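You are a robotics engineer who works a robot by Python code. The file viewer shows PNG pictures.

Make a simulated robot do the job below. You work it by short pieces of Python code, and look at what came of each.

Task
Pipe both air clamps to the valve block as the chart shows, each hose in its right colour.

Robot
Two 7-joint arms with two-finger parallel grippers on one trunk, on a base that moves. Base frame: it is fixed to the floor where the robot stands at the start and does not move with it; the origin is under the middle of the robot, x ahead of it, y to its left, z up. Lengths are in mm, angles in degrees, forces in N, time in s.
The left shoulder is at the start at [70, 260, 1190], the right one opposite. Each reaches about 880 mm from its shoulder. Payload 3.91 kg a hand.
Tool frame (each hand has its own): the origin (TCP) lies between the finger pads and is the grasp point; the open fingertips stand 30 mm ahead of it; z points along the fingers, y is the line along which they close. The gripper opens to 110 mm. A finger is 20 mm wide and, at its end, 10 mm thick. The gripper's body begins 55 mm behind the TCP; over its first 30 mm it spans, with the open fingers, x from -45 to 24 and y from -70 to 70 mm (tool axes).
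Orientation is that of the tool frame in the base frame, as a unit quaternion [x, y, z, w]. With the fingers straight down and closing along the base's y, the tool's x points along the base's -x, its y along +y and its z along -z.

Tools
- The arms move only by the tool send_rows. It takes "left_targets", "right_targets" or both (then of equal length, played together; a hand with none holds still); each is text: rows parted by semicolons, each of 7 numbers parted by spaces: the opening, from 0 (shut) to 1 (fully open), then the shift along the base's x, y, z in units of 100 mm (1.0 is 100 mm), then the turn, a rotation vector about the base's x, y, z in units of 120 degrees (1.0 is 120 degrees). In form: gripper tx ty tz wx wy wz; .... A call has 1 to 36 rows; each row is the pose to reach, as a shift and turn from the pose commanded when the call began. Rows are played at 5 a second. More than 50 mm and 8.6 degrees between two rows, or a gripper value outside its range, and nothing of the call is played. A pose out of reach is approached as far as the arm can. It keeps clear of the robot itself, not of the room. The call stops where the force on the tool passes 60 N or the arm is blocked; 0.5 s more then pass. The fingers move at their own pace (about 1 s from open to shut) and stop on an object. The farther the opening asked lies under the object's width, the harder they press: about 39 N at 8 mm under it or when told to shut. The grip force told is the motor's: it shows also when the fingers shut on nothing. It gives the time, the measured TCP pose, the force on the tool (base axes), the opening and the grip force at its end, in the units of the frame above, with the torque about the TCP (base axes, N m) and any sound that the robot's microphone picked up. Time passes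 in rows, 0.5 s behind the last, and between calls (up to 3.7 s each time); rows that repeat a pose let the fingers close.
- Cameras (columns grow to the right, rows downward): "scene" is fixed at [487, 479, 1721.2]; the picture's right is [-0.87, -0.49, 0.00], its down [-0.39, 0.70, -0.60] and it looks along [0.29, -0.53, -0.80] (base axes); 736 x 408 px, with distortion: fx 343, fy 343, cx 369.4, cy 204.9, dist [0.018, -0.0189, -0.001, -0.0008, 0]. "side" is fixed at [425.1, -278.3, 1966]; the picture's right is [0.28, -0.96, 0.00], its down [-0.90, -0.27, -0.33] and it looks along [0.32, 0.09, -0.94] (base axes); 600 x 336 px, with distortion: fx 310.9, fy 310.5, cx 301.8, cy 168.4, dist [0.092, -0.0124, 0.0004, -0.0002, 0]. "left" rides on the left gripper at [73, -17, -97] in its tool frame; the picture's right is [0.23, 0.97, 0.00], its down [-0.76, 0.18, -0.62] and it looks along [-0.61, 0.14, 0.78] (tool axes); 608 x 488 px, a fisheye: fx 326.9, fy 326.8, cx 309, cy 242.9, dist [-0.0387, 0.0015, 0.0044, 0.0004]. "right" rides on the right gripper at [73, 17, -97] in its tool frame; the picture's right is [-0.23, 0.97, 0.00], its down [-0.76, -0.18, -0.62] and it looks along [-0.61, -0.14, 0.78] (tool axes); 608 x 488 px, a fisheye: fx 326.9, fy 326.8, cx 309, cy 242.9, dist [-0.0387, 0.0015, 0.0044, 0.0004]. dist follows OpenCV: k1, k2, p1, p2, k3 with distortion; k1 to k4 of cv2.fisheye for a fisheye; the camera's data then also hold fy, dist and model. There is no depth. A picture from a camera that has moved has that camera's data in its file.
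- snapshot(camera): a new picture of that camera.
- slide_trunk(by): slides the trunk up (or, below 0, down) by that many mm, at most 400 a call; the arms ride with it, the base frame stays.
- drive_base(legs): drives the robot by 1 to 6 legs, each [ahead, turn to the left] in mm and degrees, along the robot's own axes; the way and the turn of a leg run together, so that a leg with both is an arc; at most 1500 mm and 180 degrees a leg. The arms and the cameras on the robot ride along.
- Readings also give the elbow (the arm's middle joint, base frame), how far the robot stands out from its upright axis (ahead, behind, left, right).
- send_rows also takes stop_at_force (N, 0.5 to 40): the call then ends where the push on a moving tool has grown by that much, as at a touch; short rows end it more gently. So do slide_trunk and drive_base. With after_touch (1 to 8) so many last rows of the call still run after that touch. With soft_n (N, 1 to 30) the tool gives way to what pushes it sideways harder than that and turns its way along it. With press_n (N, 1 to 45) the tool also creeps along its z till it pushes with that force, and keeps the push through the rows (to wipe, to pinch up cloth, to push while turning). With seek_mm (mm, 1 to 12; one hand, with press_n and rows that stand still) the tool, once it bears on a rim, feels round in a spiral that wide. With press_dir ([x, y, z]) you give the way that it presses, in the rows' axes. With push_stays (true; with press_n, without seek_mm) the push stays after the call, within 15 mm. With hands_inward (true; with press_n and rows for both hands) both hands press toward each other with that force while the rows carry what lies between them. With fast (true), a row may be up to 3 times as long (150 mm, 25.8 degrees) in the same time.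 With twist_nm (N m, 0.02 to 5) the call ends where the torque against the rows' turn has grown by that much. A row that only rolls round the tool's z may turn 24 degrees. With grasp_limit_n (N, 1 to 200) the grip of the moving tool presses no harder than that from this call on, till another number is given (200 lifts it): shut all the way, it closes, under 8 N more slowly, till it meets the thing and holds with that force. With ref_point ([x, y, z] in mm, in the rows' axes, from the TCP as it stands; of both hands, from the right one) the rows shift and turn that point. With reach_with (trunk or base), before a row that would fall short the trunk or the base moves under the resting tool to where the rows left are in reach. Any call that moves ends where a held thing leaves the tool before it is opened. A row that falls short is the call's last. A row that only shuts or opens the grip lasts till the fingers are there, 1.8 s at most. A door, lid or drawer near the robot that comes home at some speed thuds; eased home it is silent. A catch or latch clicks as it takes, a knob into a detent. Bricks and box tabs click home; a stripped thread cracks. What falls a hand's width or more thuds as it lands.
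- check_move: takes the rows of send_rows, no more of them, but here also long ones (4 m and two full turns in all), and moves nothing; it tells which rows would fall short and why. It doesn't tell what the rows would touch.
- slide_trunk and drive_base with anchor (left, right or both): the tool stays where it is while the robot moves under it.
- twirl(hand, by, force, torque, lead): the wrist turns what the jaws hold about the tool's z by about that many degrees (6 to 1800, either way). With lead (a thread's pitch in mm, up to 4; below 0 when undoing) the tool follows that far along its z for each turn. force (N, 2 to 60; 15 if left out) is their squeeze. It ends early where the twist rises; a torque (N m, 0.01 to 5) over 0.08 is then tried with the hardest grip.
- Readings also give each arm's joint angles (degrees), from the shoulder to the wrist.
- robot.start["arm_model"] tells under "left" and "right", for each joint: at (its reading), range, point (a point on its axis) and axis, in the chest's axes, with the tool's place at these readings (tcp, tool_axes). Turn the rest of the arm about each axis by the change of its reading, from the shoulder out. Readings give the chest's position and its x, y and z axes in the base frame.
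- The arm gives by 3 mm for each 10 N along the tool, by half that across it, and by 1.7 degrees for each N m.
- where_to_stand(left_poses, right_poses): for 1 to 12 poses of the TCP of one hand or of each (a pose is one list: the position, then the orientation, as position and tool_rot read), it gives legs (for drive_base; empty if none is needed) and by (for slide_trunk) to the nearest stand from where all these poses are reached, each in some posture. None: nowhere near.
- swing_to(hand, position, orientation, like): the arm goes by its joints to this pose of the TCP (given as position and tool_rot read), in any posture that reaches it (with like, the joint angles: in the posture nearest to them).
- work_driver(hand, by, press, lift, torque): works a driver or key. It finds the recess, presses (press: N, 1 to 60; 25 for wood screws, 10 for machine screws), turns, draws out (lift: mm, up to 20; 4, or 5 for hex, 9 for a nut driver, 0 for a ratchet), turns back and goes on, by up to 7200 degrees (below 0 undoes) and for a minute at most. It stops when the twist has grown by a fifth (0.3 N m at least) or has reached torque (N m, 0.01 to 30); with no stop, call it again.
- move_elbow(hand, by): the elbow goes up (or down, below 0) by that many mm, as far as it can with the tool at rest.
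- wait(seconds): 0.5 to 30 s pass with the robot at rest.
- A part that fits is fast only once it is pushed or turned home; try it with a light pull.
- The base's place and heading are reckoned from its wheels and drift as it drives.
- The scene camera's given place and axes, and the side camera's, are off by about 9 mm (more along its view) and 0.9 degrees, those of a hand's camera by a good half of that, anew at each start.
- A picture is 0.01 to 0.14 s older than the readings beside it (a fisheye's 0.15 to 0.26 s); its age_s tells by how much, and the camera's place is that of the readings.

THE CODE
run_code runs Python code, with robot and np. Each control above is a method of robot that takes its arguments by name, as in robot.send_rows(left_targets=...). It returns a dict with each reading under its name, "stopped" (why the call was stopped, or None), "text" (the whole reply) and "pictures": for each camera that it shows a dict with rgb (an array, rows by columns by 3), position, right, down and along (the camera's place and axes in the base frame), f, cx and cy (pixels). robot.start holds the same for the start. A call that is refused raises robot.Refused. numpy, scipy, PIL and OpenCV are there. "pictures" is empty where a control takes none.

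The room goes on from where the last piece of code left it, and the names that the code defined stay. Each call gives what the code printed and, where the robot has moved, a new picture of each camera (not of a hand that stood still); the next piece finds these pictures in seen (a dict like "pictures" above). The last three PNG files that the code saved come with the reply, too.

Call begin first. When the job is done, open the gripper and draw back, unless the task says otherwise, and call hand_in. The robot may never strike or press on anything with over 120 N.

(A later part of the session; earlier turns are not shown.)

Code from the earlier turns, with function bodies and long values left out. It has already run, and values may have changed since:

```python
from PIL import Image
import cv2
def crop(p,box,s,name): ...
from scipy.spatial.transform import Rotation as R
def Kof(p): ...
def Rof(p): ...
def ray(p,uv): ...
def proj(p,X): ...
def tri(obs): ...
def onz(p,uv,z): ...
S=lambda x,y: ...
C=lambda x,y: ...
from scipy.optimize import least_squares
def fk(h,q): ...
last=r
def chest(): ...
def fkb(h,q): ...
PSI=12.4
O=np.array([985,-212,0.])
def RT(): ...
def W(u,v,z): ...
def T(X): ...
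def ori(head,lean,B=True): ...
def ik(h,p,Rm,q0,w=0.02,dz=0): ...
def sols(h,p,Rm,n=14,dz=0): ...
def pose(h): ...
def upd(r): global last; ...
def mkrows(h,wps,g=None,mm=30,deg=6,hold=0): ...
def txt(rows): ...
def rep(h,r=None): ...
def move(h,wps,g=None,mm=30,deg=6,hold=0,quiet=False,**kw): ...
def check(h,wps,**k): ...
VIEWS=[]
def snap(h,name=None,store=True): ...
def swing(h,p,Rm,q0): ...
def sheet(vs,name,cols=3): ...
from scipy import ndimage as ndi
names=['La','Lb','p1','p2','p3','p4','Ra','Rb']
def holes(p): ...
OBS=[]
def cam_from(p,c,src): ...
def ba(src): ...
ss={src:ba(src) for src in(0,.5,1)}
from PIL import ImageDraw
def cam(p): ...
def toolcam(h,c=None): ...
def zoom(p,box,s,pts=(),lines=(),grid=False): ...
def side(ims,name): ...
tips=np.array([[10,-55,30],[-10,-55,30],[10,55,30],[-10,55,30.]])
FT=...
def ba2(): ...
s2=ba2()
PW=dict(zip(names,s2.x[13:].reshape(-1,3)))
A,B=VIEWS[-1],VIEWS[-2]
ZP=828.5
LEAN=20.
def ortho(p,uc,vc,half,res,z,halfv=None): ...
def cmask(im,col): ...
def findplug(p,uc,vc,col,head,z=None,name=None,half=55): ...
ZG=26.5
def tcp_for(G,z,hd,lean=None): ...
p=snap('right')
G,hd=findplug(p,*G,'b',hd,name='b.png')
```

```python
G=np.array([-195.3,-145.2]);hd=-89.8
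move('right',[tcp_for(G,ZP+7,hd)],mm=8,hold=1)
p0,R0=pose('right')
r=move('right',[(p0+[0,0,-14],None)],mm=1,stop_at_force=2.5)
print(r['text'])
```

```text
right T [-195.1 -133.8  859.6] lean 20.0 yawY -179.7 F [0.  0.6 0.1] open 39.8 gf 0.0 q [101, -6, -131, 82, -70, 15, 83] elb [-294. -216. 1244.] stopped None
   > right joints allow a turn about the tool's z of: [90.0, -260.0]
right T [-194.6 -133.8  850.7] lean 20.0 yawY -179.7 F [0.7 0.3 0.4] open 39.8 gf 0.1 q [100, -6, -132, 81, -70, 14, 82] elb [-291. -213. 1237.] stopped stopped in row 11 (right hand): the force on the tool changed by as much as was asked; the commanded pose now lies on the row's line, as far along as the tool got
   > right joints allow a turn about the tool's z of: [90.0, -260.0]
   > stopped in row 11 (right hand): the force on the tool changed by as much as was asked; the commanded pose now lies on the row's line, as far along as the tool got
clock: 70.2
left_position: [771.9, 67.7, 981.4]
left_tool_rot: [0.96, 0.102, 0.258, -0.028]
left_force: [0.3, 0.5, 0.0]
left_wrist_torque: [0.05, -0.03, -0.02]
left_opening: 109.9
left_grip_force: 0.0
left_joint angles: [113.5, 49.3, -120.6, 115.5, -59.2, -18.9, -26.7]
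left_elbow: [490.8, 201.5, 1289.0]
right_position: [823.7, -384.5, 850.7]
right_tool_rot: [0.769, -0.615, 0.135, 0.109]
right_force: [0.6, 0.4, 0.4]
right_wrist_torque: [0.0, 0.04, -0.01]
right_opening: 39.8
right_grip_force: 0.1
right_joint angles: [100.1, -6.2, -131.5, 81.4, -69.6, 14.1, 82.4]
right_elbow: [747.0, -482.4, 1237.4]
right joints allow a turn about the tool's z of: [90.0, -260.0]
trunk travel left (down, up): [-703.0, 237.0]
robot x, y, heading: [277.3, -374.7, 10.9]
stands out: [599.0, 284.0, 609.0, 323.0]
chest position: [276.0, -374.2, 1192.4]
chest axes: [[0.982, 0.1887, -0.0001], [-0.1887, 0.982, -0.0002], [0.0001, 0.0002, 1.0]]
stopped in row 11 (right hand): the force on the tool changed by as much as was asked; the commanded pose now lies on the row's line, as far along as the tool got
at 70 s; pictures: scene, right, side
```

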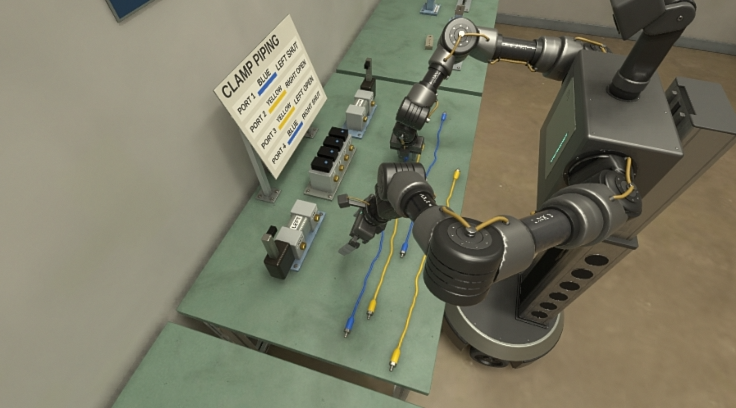

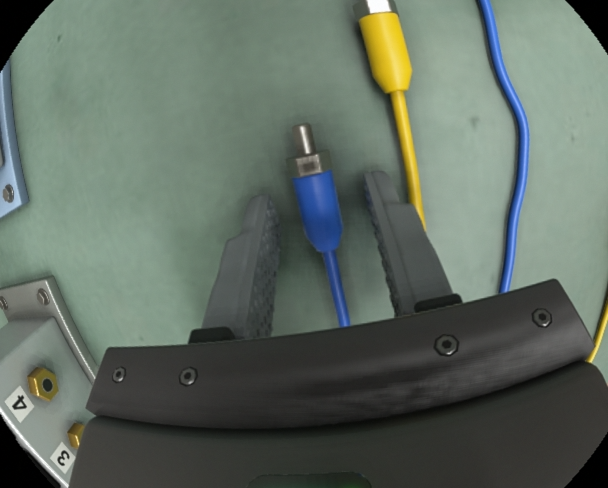

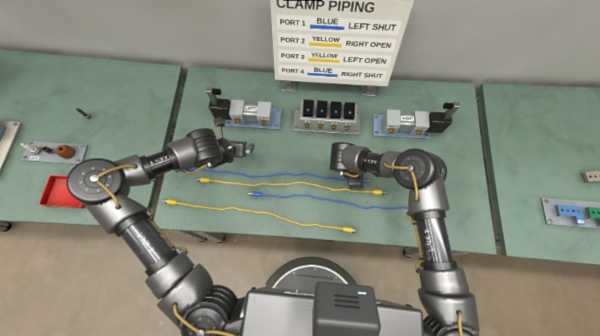

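```python
def rel(h,d,**k):
    p0,R0=pose(h); return move(h,[(p0+RT()@np.array(d,float),None)],**k)
rel('right',(-.3,-1.5,1.2),hold=1)
rel('right',(0,0,0),g=0,hold=6)
pg=snap('right'); findplug(pg,*G,'b',hd,name='a.png')
rel('right',(0,10,60),mm=12,hold=2)
snap('right')
```

```text
right T [-194.2 -134.5  852.6] lean 20.0 yawY -179.7 F [-0.1  0.3 -0.5] open 39.8 gf 0.1 q [100, -6, -131, 82, -70, 14, 82] elb [-293. -216. 1237.] stopped None
   > right joints allow a turn about the tool's z of: [90.0, -260.0]
right T [-194.1 -134.5  852.5] lean 20.0 yawY -179.7 F [ 0.5 -0.6 -0.4] open 15.4 gf 38.8 q [100, -6, -132, 81, -70, 14, 82] elb [-293. -216. 1237.] stopped None
   > right joints allow a turn about the tool's z of: [90.0, -260.0]
plug G [-194.  -144.6] head -92.1 width 15.8
right T [-194.3 -127.3  913.3] lean 20.1 yawY -179.7 F [-0.9  1.1  0.3] open 15.4 gf 39.0 q [106, -6, -127, 84, -74, 19, 82] elb [-297. -216. 1281.] stopped None
   > right joints allow a turn about the tool's z of: [90.0, -260.0]
at 74 s; pictures: scene, right, side, a.png
```

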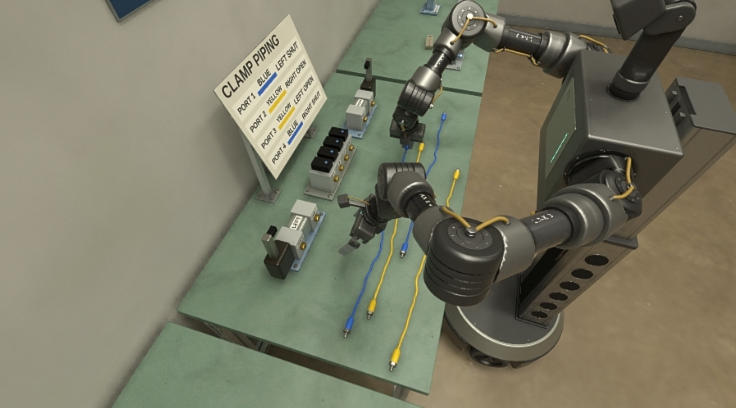

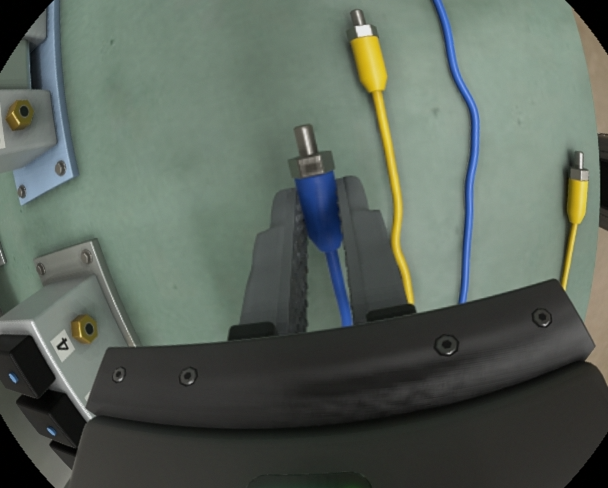

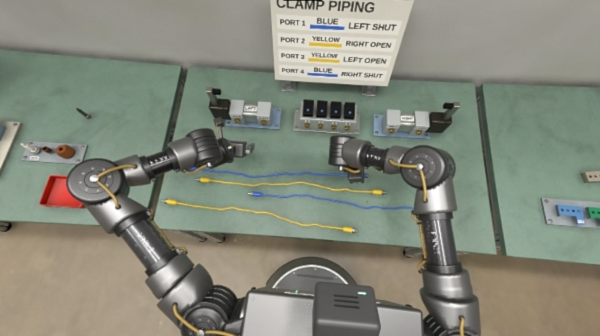

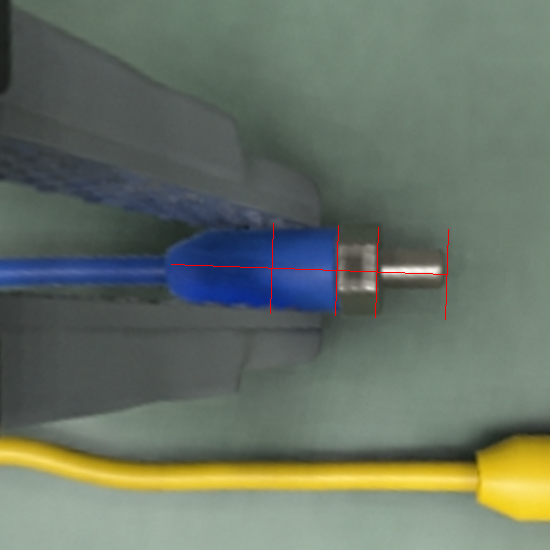

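```python
l_=np.radians(LEAN); E_T=np.array([np.cos(l_),0,np.sin(l_)]); UP_T=np.array([np.sin(l_),0,-np.cos(l_)])
def tip_tool(h,uv,drop=25.):
    o,d=ray(toolcam(h),uv); t=(-drop-o@UP_T)/(d@UP_T); return o+t*d
TIP=tip_tool('right',(303.8,124.5)); print(TIP, TIP@E_T, tip_tool('right',(307.5,154)))
TIP=np.array([TIP[0],0,TIP[2]])
def at_port(k,gap,dv=0,dz=0,tip=None,Rm=None):
    Rm=ori(0,LEAN) if Rm is None else Rm
    return PW[k]+RT()@np.array([-gap,dv,dz])-Rm@(TIP if tip is None else tip),Rm
wp=[(W(-150,-20,915),ori(-45,LEAN)),at_port('p1',60,dz=5),at_port('p1',25)]
c=check('right',wp)
if 'every row' in c['text']: move('right',wp,mm=20,deg=5,hold=2)
snap('right')
```

```text
[33.1  0.7 38.7] 44.35008355240967 [21.4 -0.6 34.4]
right hand would fall short: row 18 (row 18: joint 2 at its end (1 is at the shoulder); short by 6.0 mm and 0.0 degrees; another posture of the arm reaches the last pose; with reach_with the robot looks for a place from which the rows are in reach)
at 74 s; pictures: scene, side
```

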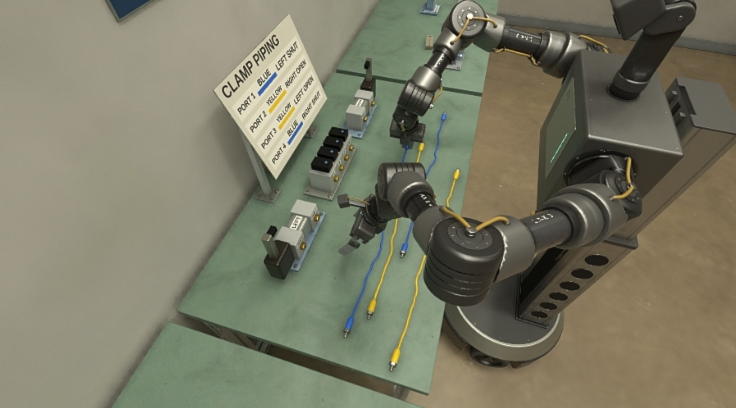

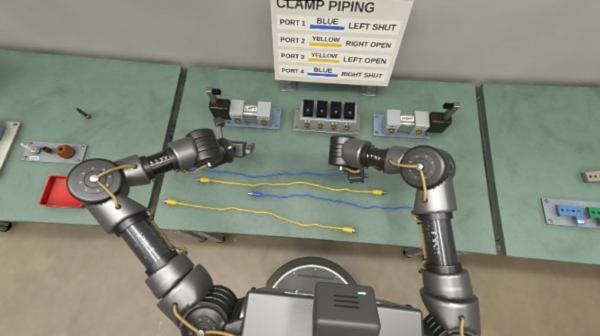

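```python
def oriR(hd,roll,lean=None):
    a=np.radians(hd+PSI); return R.from_rotvec(np.radians(roll)*np.array([np.cos(a),np.sin(a),0])).as_matrix()@ori(hd,lean or LEAN)
q0=np.array(last['right_joint angles'])
for roll in (0,15,25,35):
    for dz in (0,-60,-120):
        p_,Rm=at_port('p1',-16,Rm=oriR(0,roll)); q,e,m=ik('right',p_,Rm,np.array([95,-5,-115,70,-60,-20,-10.]),dz=dz); print(roll,dz,(Rm[:,2]@RT()).round(2).tolist(),q.round(),round(e,1),round(m))
Rm=oriR(0,25)
wp=[(W(-150,-20,915),oriR(-45,10)),at_port('p1',60,dz=5,Rm=Rm),at_port('p1',25,Rm=Rm)]
c=check('right',wp+[at_port('p1',-20,Rm=Rm)])
```

```text
0 0 [0.34, 0.0, -0.94] [  90.  -23. -114.   31.  -63.    4.  -33.] 25.6 0
0 -60 [0.34, 0.0, -0.94] [  99.  -23. -120.   36.  -63.   14.  -26.] 23.4 0
0 -120 [0.34, 0.0, -0.94] [ 107.  -23. -125.   40.  -61.   23.  -21.] 24.3 0
15 0 [0.34, 0.24, -0.91] [  89.  -16. -107.   35.  -55.    6.  -33.] 0.2 7
15 -60 [0.34, 0.24, -0.91] [  96.  -15. -108.   39.  -58.   10.  -28.] 0.1 8
15 -120 [0.34, 0.24, -0.91] [ 103.  -16. -112.   41.  -58.   17.  -23.] 0.1 7
25 0 [0.34, 0.4, -0.85] [ 85.  -7. -97.  46. -50.  -0. -34.] 0.1 16
25 -60 [0.34, 0.4, -0.85] [ 92.  -6. -99.  50. -53.   3. -28.] 0.0 17
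25 -120 [0.34, 0.4, -0.85] [  99.   -6. -101.   52.  -55.    9.  -23.] 0.0 17
35 0 [0.34, 0.54, -0.77] [ 81.  -0. -93.  53. -43.  -0. -34.] 0.0 23
35 -60 [0.34, 0.54, -0.77] [ 88.   1. -93.  57. -46.   2. -28.] 0.0 24
35 -120 [0.34, 0.54, -0.77] [ 95.   1. -94.  59. -49.   5. -23.] 0.0 24
every row is in reach
at 74 s; pictures: scene, side
```

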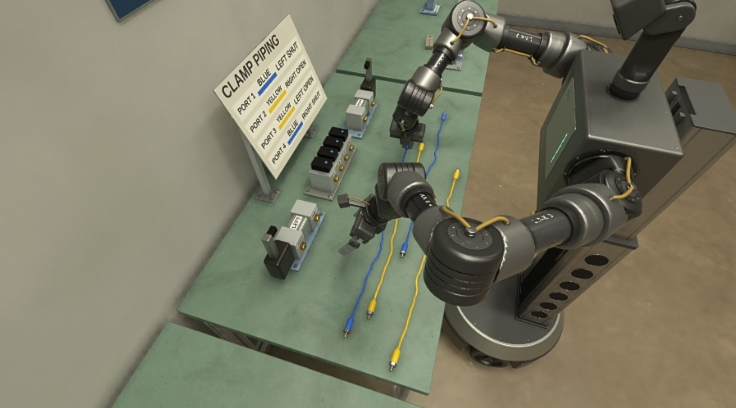

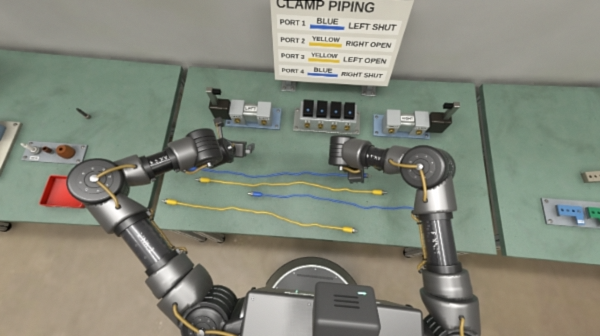

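```python
move('right',wp,mm=20,deg=5,hold=2)
move('left',[(W(-80,270,915),ori(0,45))],hold=2)
pr=snap('right'); pl=snap('left')
def tipW(h): p_,Rm=pose(h); return p_+Rm@TIP
def show(ps,h,k,name,half=55,s=6):
    ims=[]
    for p in ps:
        c=cam(p); tw=tipW(h); Rm=pose(h)[1]; uv=proj(c,[tw,PW[k],tw-13.5*Rm@E_T]); m=uv[:2].mean(0).round().astype(int)
        box=(m[0]-half,m[1]-half,m[0]+half,m[1]+half); print(p['hand'],'box',box,'tip',uv[0],'hole',uv[1])
        ims.append(zoom(p,box,s,uv))
    side(ims,name)
show([pr,pl],'right','p1','a.png')
```

```text
right T [-75.4  64.7 894.7] lean 31.9 yawY -90.0 F [ 0.2  0.3 -0.7] open 15.4 gf 38.9 q [97, -5, -123, 68, -32, 4, -5] elb [-289. -218. 1222.] stopped None
   > right joints allow a turn about the tool's z of: [260.0, -180.0]
left T [-83.1 270.6 915.3] lean 44.8 yawY -89.7 F [-0.2 -0.8  0.6] open 109.9 gf 0.1 q [98, 42, -120, 107, -41, -41, -34] elb [-348.  480. 1219.] stopped None
   > left joints allow a turn about the tool's z of: [150.0, -220.0]
right box (np.int64(240), np.int64(41), np.int64(350), np.int64(151)) tip [303.8 124.8] hole [286.3  67.5]
left box (np.int64(497), np.int64(150), np.int64(607), np.int64(260)) tip [552.5 220.6] hole [551.3 189.2]
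at 81 s; pictures: scene, right, left, side, a.png
```

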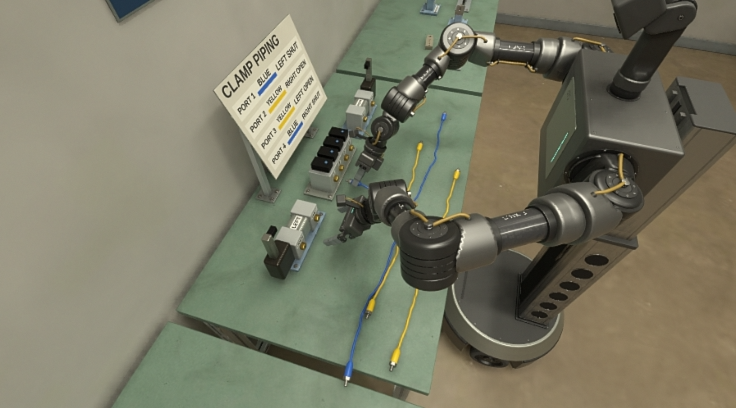

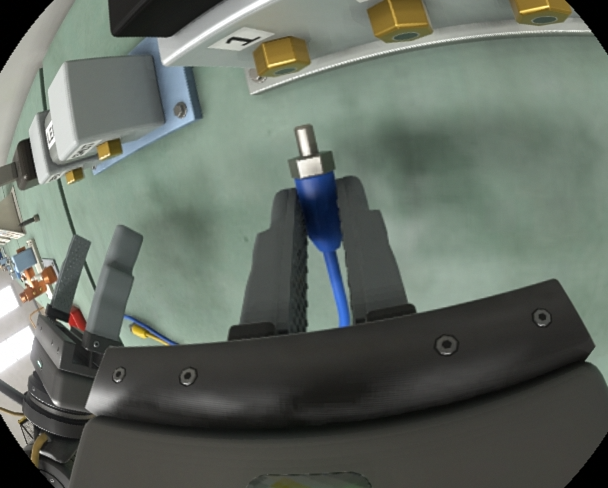

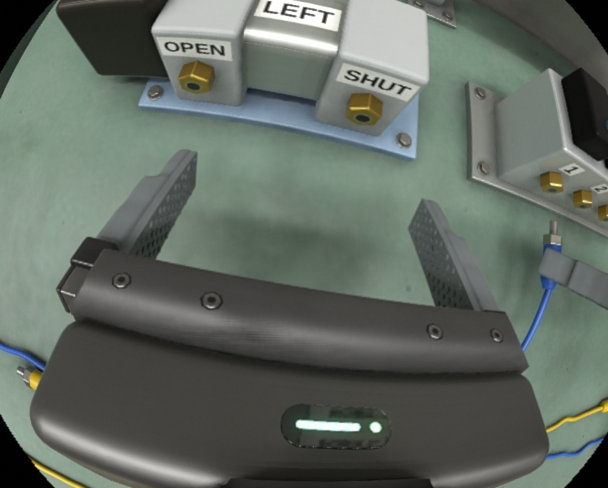

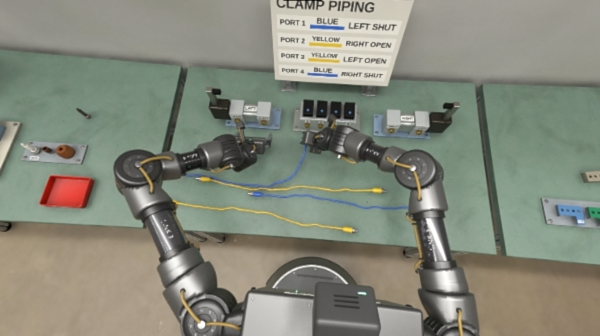

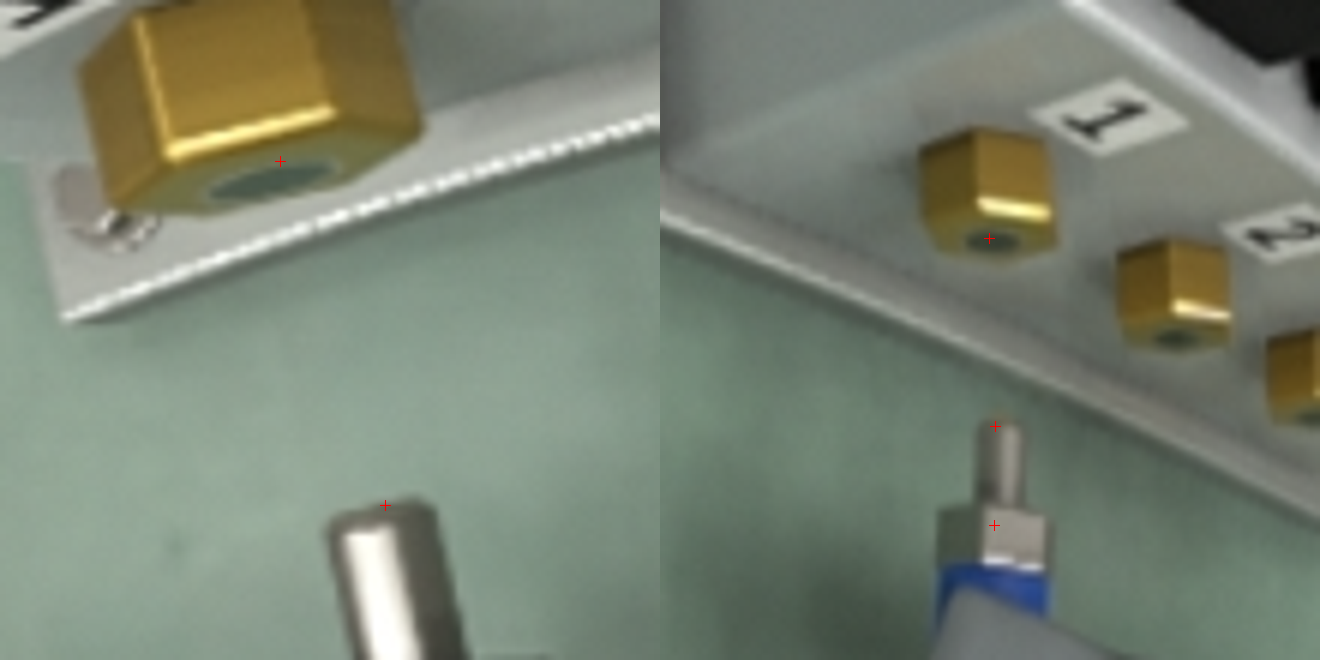

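```python
def gap(h,k): d=(tipW(h)-PW[k])@RT(); print('tip rel. port',d); return d
rel('right',(20,0,0),mm=5,hold=1); gap('right','p1')
pr=snap('right'); pl=snap('left'); show([pr,pl],'right','p1','a.png',half=40,s=8)
r=rel('right',(22,0,0),mm=1,stop_at_force=8); gap('right','p1')
pr=snap('right'); pl=snap('left'); show([pr,pl],'right','p1','b.png',half=40,s=8)
```

```text
right T [-55.6  65.8 894.4] lean 31.8 yawY -90.0 F [-0.1 -0.5  0. ] open 15.4 gf 39.1 q [96, -7, -124, 61, -31, 8, -8] elb [-291. -207. 1211.] stopped None
   > right joints allow a turn about the tool's z of: [270.0, -180.0]
tip rel. port [-6.1  1.2 -1.8]
right box (np.int64(261), np.int64(77), np.int64(341), np.int64(157)) tip [302.5 124.6] hole [299.3 110.1]
left box (np.int64(511), np.int64(153), np.int64(591), np.int64(233)) tip [550.3 196.6] hole [552.4 189.4]
right T [-41.6  65.8 894.2] lean 31.6 yawY -89.8 F [-1.3  1.9 -1.3] open 15.4 gf 39.5 q [95, -8, -125, 56, -31, 11, -10] elb [-287. -199. 1207.] stopped stopped in row 19 (right hand): the force on the tool changed by as much as was asked; the commanded pose now lies on the row's line, as far along as the tool got
   > right joints allow a turn about the tool's z of: [280.0, -180.0]
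   > stopped in row 19 (right hand): the force on the tool changed by as much as was asked; the commanded pose now lies on the row's line, as far along as the tool got
tip rel. port [ 7.7  1.2 -2.1]
right box (np.int64(264), np.int64(91), np.int64(344), np.int64(171)) tip [302.3 122.4] hole [306.4 140.1]
left box (np.int64(511), np.int64(145), np.int64(591), np.int64(225)) tip [549.1 180.7] hole [552.2 189.3]
at 86 s; pictures: scene, right, side, a.png, b.png
```

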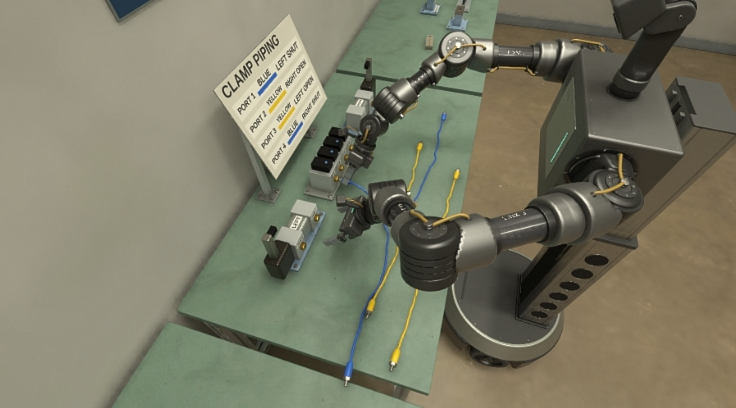

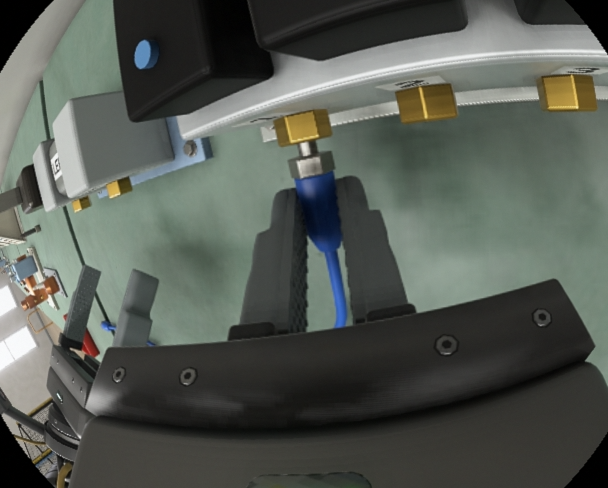

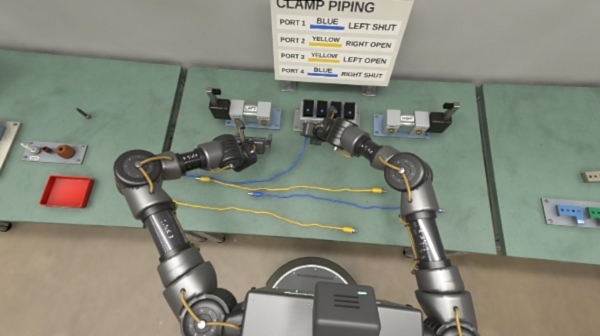

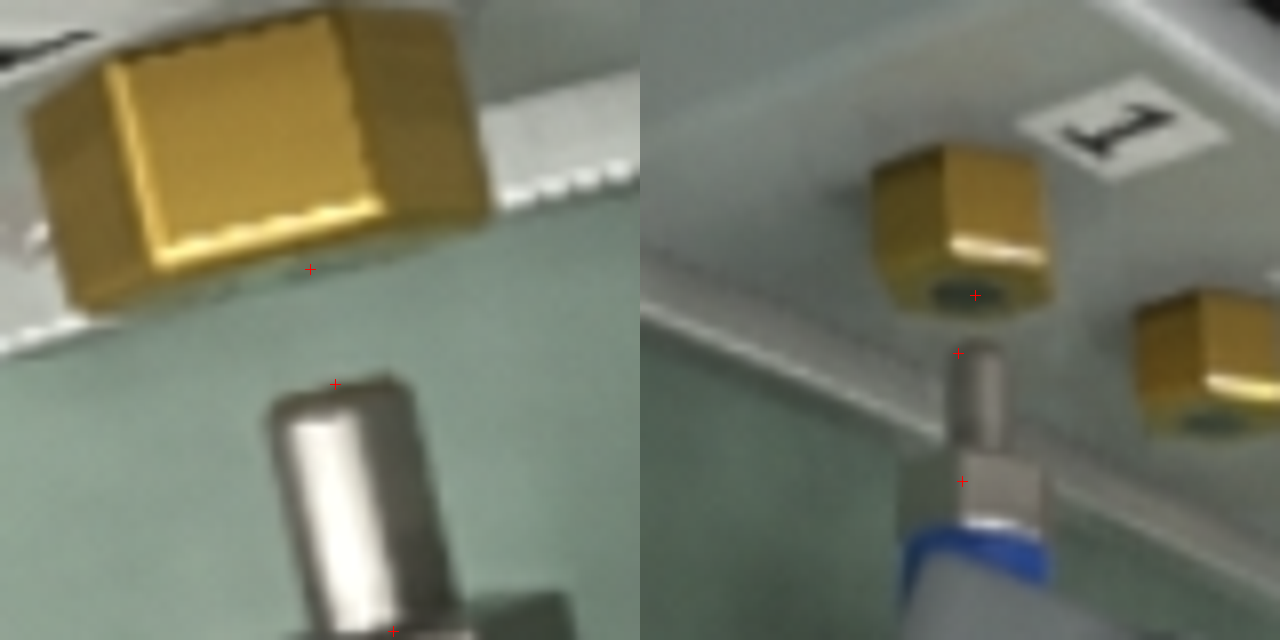

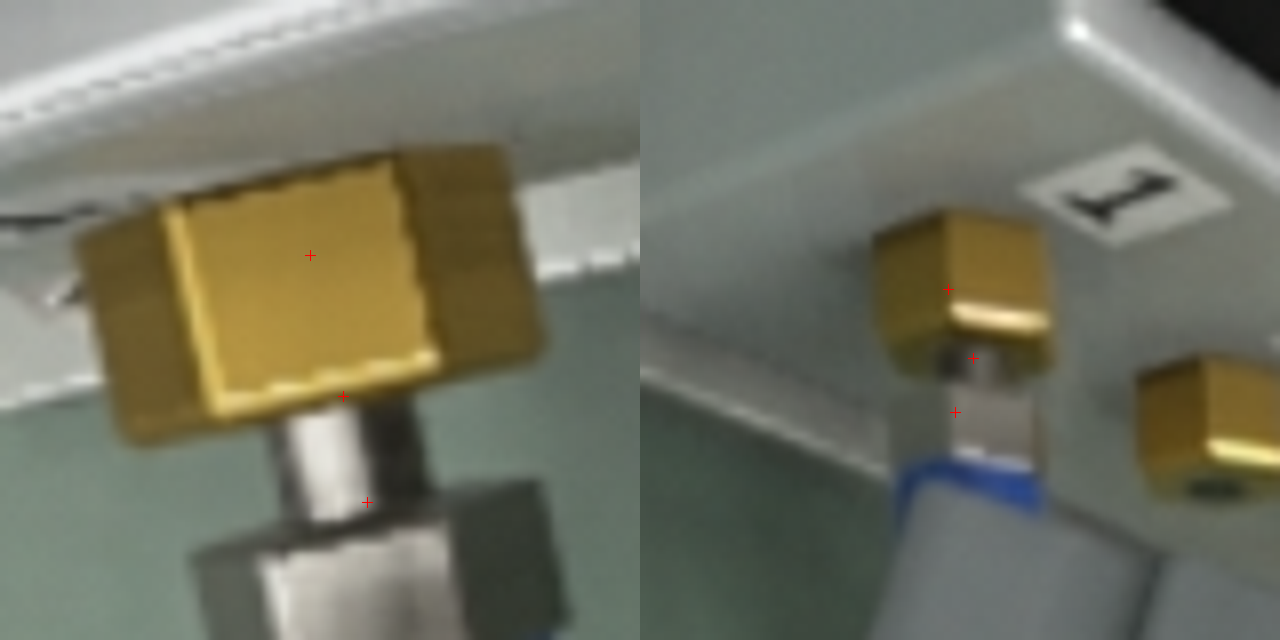

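```python
UD=(RT()@np.array([1.,0,0])).tolist()
r=rel('right',(0,0,0),hold=9,press_n=22,press_dir=UD); gap('right','p1'); print(r['right_wrist_torque'])
pr=snap('right'); pl=snap('left'); show([pr,pl],'right','p1','b.png',half=40,s=8)
```

```text
right T [-36.8  65.4 896.4] lean 30.6 yawY -90.1 F [-22.   -3.5   3.2] open 15.4 gf 39.4 q [94, -10, -126, 50, -32, 16, -11] elb [-295. -185. 1197.] stopped None
   > right joints allow a turn about the tool's z of: [290.0, -180.0]
   > heard: snap
tip rel. port [12.1  1.  -0.8]
[-0.14, 0.38, 0.07]
right box (np.int64(266), np.int64(100), np.int64(346), np.int64(180)) tip [301.8 125.8] hole [309.3 153.6]
left box (np.int64(508), np.int64(139), np.int64(588), np.int64(219)) tip [546.7 172.6] hole [548.9 186.2]
at 89 s; pictures: scene, right, side, b.png
```

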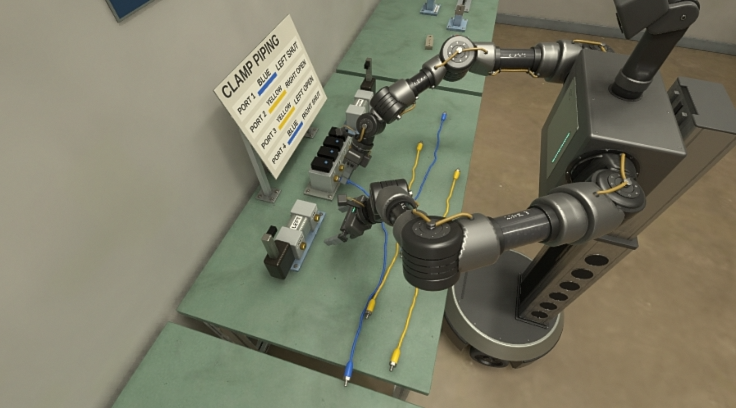

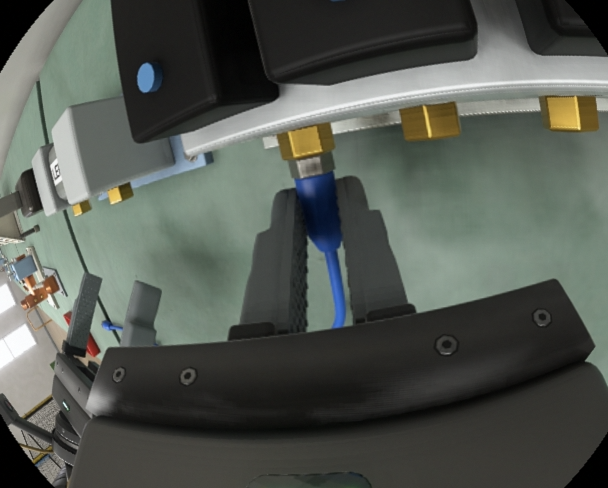

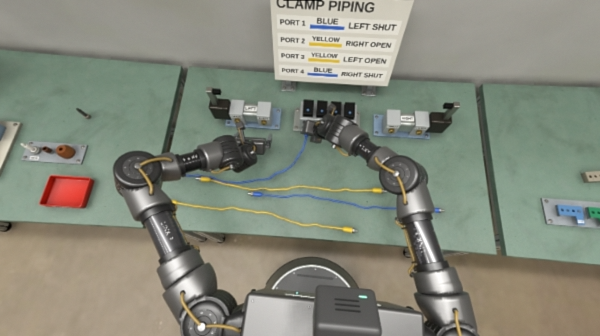

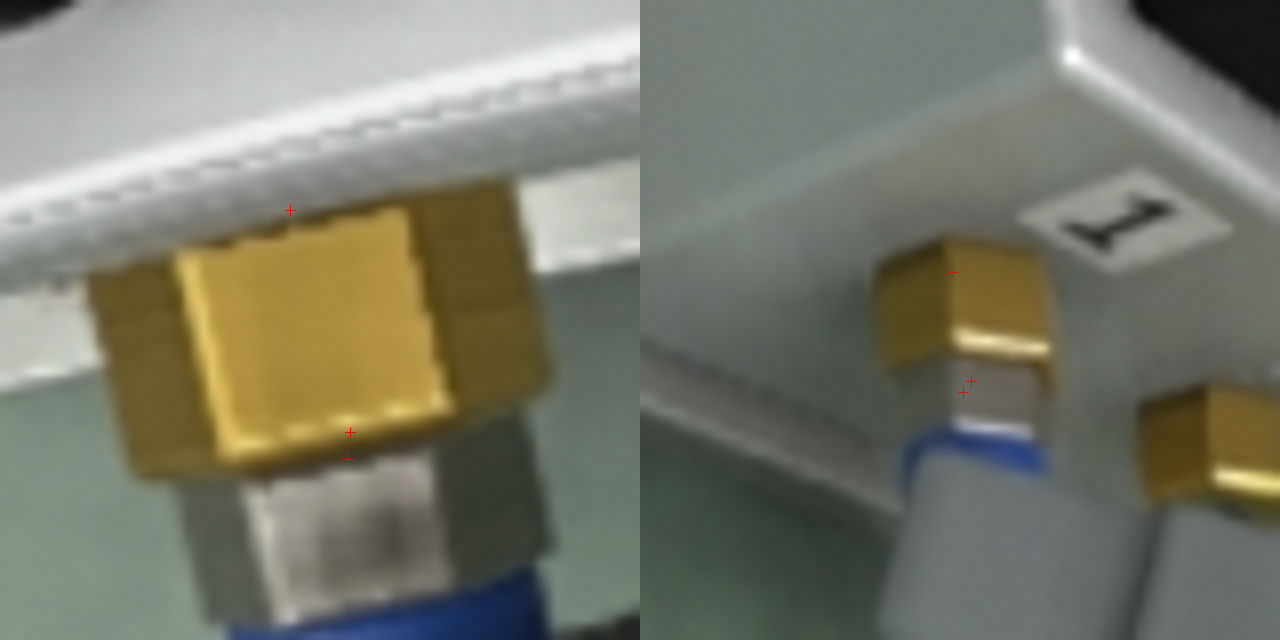

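```python
r=upd(robot.wait(seconds=0.5)); rep('right',r); gap('right','p1')
for i in range(6):
    rel('right',(-0.8,0,0),hold=2,quiet=True); F=np.array(last['right_force'])@RT(); print(F,end=' '); gap('right','p1')
    if F[0]>5: break
```

```text
right T [-36.8  65.4 896.4] lean 30.6 yawY -90.1 F [-22.5  -3.7   1.5] open 15.4 gf 39.4 q [94, -10, -126, 50, -32, 16, -11] elb [-295. -185. 1197.] stopped None
tip rel. port [12.1  1.  -0.8]
[-20.2  -2.7   2. ] tip rel. port [12.1  1.  -0.8]
[-17.8  -2.    1.7] tip rel. port [12.1  1.1 -0.9]
[-17.8  -2.5   1.2] tip rel. port [12.1  1.2 -0.8]
[-16.1  -2.1  -0.2] tip rel. port [12.1  1.2 -0.8]
[-12.5  -2.7   0.6] tip rel. port [12.1  1.1 -0.6]
[-10.7   0.4   0. ] tip rel. port [12.1  1.  -0.7]
at 93 s; pictures: scene, side
```

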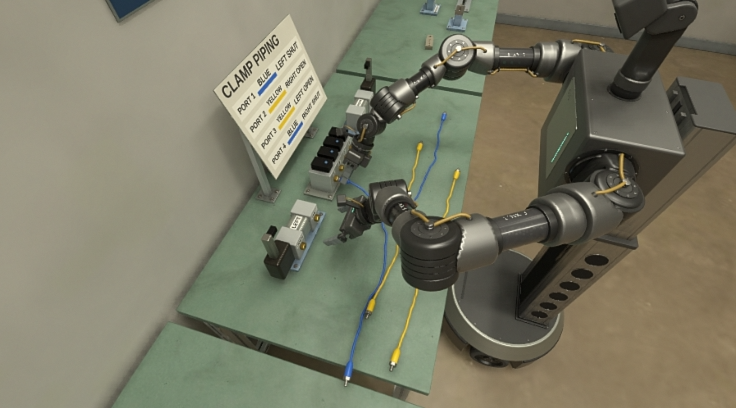

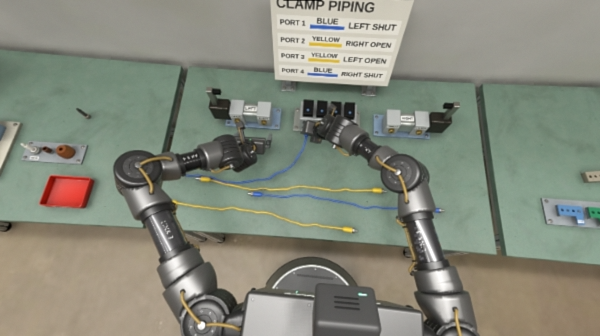

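```python
def Ft(h): return np.array(last[h+'_force'])@RT()
def pulltest(h,k,target=4.5):
    for i in range(8):
        F=Ft(h); step=np.clip((target+.7-F[0])/3.0,.5,5)
        rel(h,(-step,0,0),mm=2,hold=2,quiet=True); F=Ft(h); print(F,end=' '); d=gap(h,k)
        if F[0]>target or d[0]<8: break
    return F,d
F,d=pulltest('right','p1')
snap('right','a.png')
```

```text
[-2.   3.4 -0.6] tip rel. port [13.2  1.2 -0.3]
[ 3.5  2.9 -0.4] tip rel. port [13.1  1.  -0.3]
[3.1 2.5 0.6] tip rel. port [13.1  1.  -0.3]
[6.  3.4 0.6] tip rel. port [13.   1.  -0.4]
at 97 s; pictures: scene, side, a.png
```

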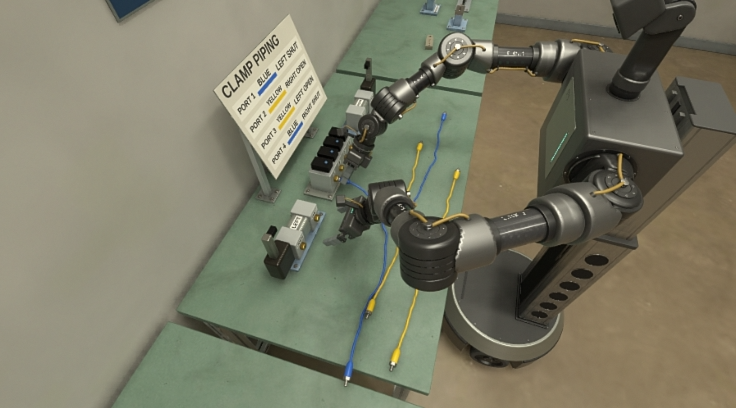

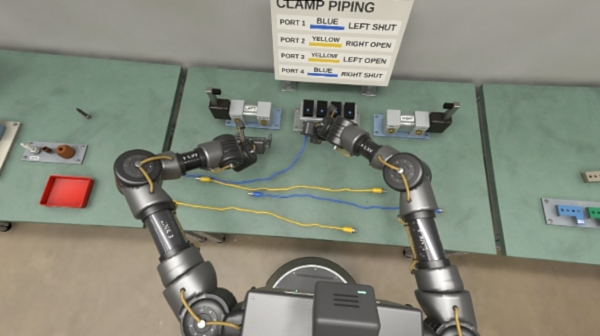

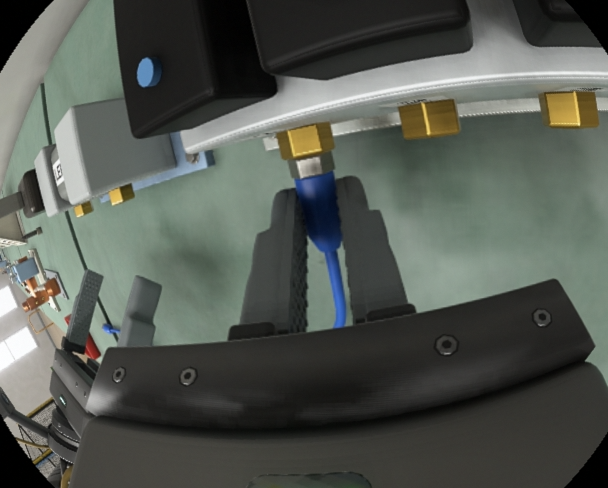

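```python
def release(h,op=32):
    F=Ft(h); rel(h,(F[0]/3,0,0),quiet=True)
    rel(h,(0,0,0),g=op/110,hold=3)
    p0,R0=pose(h); move(h,[(p0-55*R0[:,2],None)],mm=12)
release('right')
move('right',[(W(-120,0,960),oriR(0,10)),(W(-150,-150,980),ori(0,LEAN))])
move('left',[(W(-120,350,960),ori(20,30)),(W(-200,570,920),ori(80,LEAN))],hold=2,g=40/110)
pl=snap('left')
```

```text
right T [-37.5  66.7 894.8] lean 31.6 yawY -89.9 F [0.1 0.4 0.5] open 32.3 gf 0.0 q [94, -9, -125, 54, -32, 12, -10] elb [-291. -197. 1202.] stopped None
   > right joints allow a turn about the tool's z of: [280.0, -180.0]
right T [-57.   44.3 943.4] lean 31.7 yawY -89.9 F [-0.3 -0.1 -1.5] open 32.3 gf 0.1 q [101, -2, -121, 68, -35, 8, -7] elb [-293. -234. 1251.] stopped None
   > right joints allow a turn about the tool's z of: [260.0, -180.0]
right T [-148.3 -151.3  979.3] lean 19.6 yawY -89.8 F [ 0.3 -0.1  0. ] open 32.3 gf 0.1 q [115, 14, -124, 103, -56, -2, -5] elb [-321. -343. 1339.] stopped None
   > right joints allow a turn about the tool's z of: [180.0, -170.0]
left T [-199.2  570.9  921.7] lean 19.8 yawY -10.0 F [-0.6  0.6  0. ] open 39.7 gf 0.0 q [106, 58, -121, 85, -79, -9, 17] elb [-424.  554. 1240.] stopped None
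   > left joints allow a turn about the tool's z of: [190.0, -150.0]
at 106 s; pictures: scene, right, left, side
```

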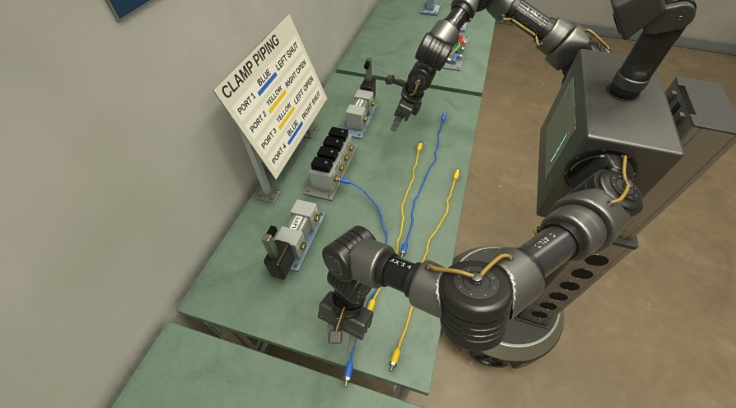

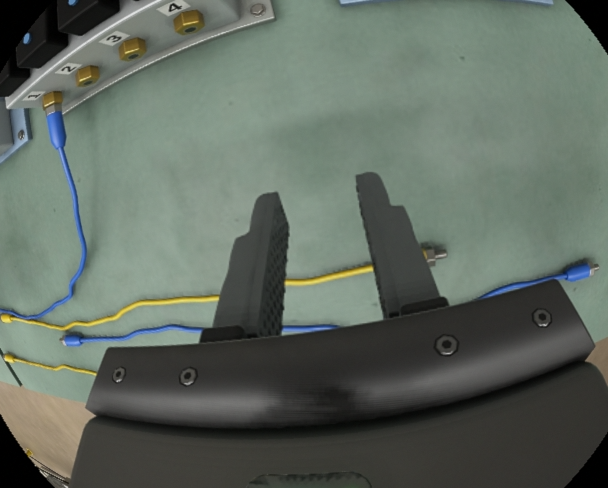

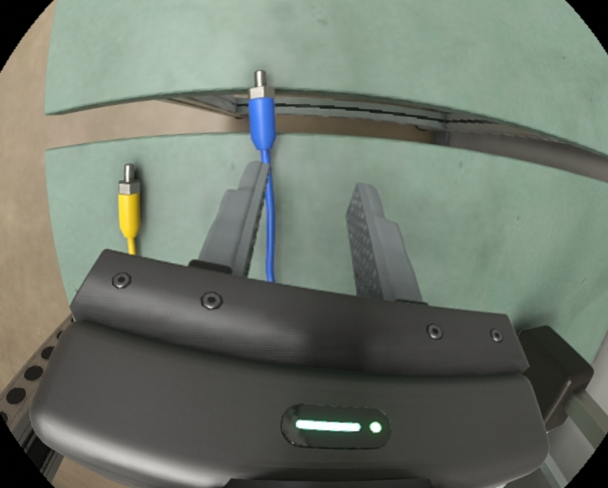

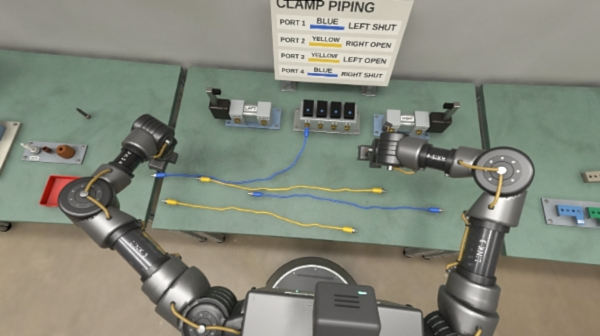

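```python
print(T(onz(cam(pl),(262,118),ZP)))
G,hd=findplug(pl,*T(onz(cam(pl),(262,118),ZP))[:2],'b',90)
vs=[]
for roll in (-25,25):
    Rm=oriR(hd,roll); wp=[(W(G[0],G[1],ZP)-(ZG+40)*Rm[:,2],Rm)]
    if 'every' in check('left',wp)['text']:
        move('left',wp,hold=2,g=70/110); vs.append(snap('left'))
ims=[]
for p in vs:
    m=proj(cam(p),W(G[0],G[1]+7,ZP))[0].round().astype(int); box=(m[0]-45,m[1]-60,m[0]+45,m[1]+60); print(box); ims.append(zoom(p,box,7))
side(ims,'a.png')
```

```text
[-225.3  616.7  828.5]
plug G [-225.6  616.7] head 95.0 width 16.1
every row is in reach
left T [-250.3  590.2  883.7] lean 31.9 yawY 5.3 F [-0.5 -0.3  0.6] open 69.9 gf 0.0 q [102, 78, -121, 107, -61, -34, 36] elb [-536.  612. 1200.] stopped None
   > left joints allow a turn about the tool's z of: [210.0, -130.0]
left hand would fall short: row 9 (row 9: joint 3, 5 at its end (1 is at the shoulder); short by 3.0 mm and 2.0 degrees; another posture of the arm reaches the last pose; with reach_with the robot looks for a place from which the rows are in reach)
(np.int64(270), np.int64(84), np.int64(360), np.int64(204))
at 108 s; pictures: scene, left, side, a.png
```

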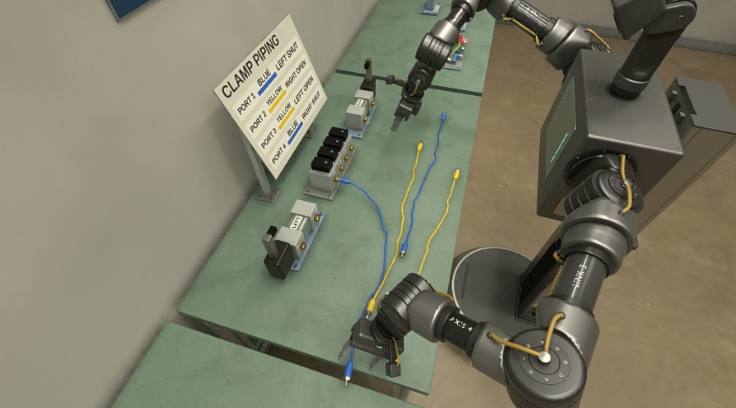

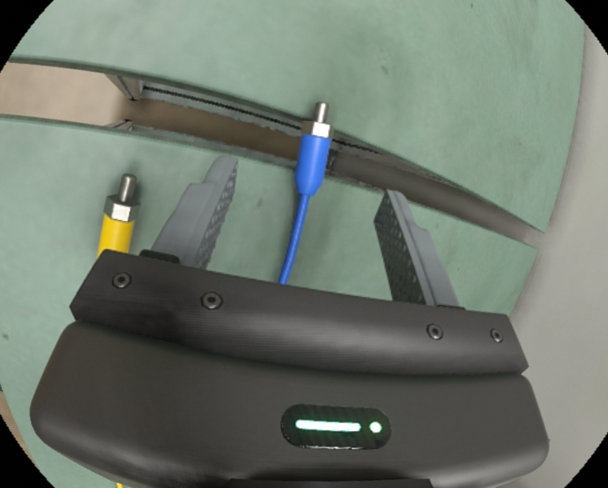

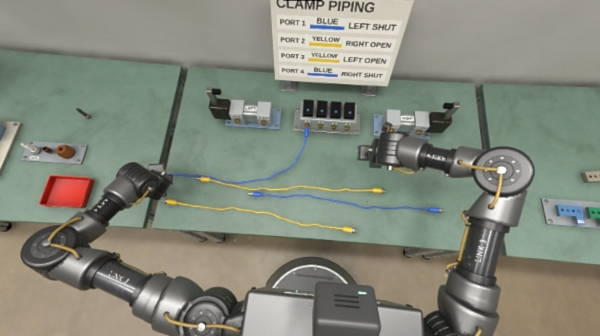

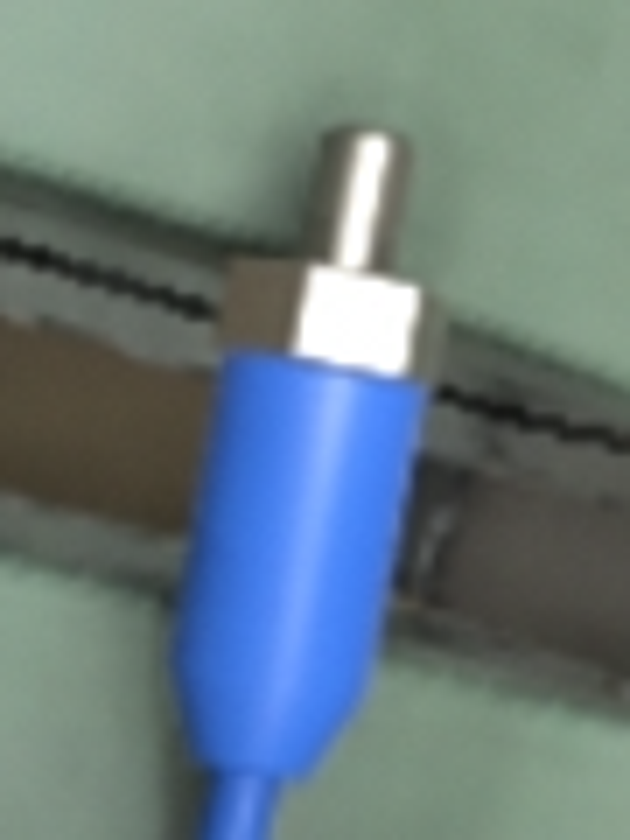

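```python
def plug3d(ps,G,col,hd,z=None):
    z=z or ZP; Ns=[];ds=[];Gs=[]
    for p in ps:
        g,h_=findplug(p,*G,col,hd,z=z); o=T(cam(p)['position']); g=np.r_[g,z]; e=np.array([np.cos(np.radians(h_)),np.sin(np.radians(h_)),0])
        n=np.cross(e,g-o);n/=np.linalg.norm(n);Ns.append(n);ds.append(n@g);Gs.append(g)
    Ns=np.array(Ns); ax=np.linalg.svd(Ns)[2][-1]; ax*=np.sign(ax@e)
    X=np.linalg.lstsq(np.vstack([Ns,ax]),np.r_[ds,ax@np.mean(Gs,0)],rcond=None)[0]
    print('3D G',X,'head %.1f pitch %.1f'%(np.degrees(np.arctan2(ax[1],ax[0])),np.degrees(np.arcsin(ax[2])))); return X,ax
plug3d([pl,vs[0]],G,'b',hd)
move('left',[tcp_for(G,ZP+25,hd)],g=40/110,hold=3)
p=snap('left'); plug3d([p,vs[0]],G,'b',hd);G,hd=findplug(p,*G,'b',hd,name='b.png')
```

```text
plug G [-225.6  616.7] head 95.1 width 16.3
plug G [-224.5  615.4] head 96.6 width 19.4
3D G [-225.5  616.   830. ] head 95.2 pitch -2.3
left T [-226.9  608.   878.9] lean 20.2 yawY 4.9 F [0.  0.2 0. ] open 40.0 gf 0.1 q [101, 60, -125, 79, -76, -8, 26] elb [-430.  557. 1218.] stopped None
   > left joints allow a turn about the tool's z of: [200.0, -150.0]
plug G [-226.8  616.3] head 95.1 width 16.3
plug G [-224.5  615.4] head 96.6 width 19.4
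3D G [-227.2  615.9  832.8] head 94.8 pitch -3.0
plug G [-226.8  616.3] head 95.1 width 16.3
at 109 s; pictures: scene, left, side, b.png
```

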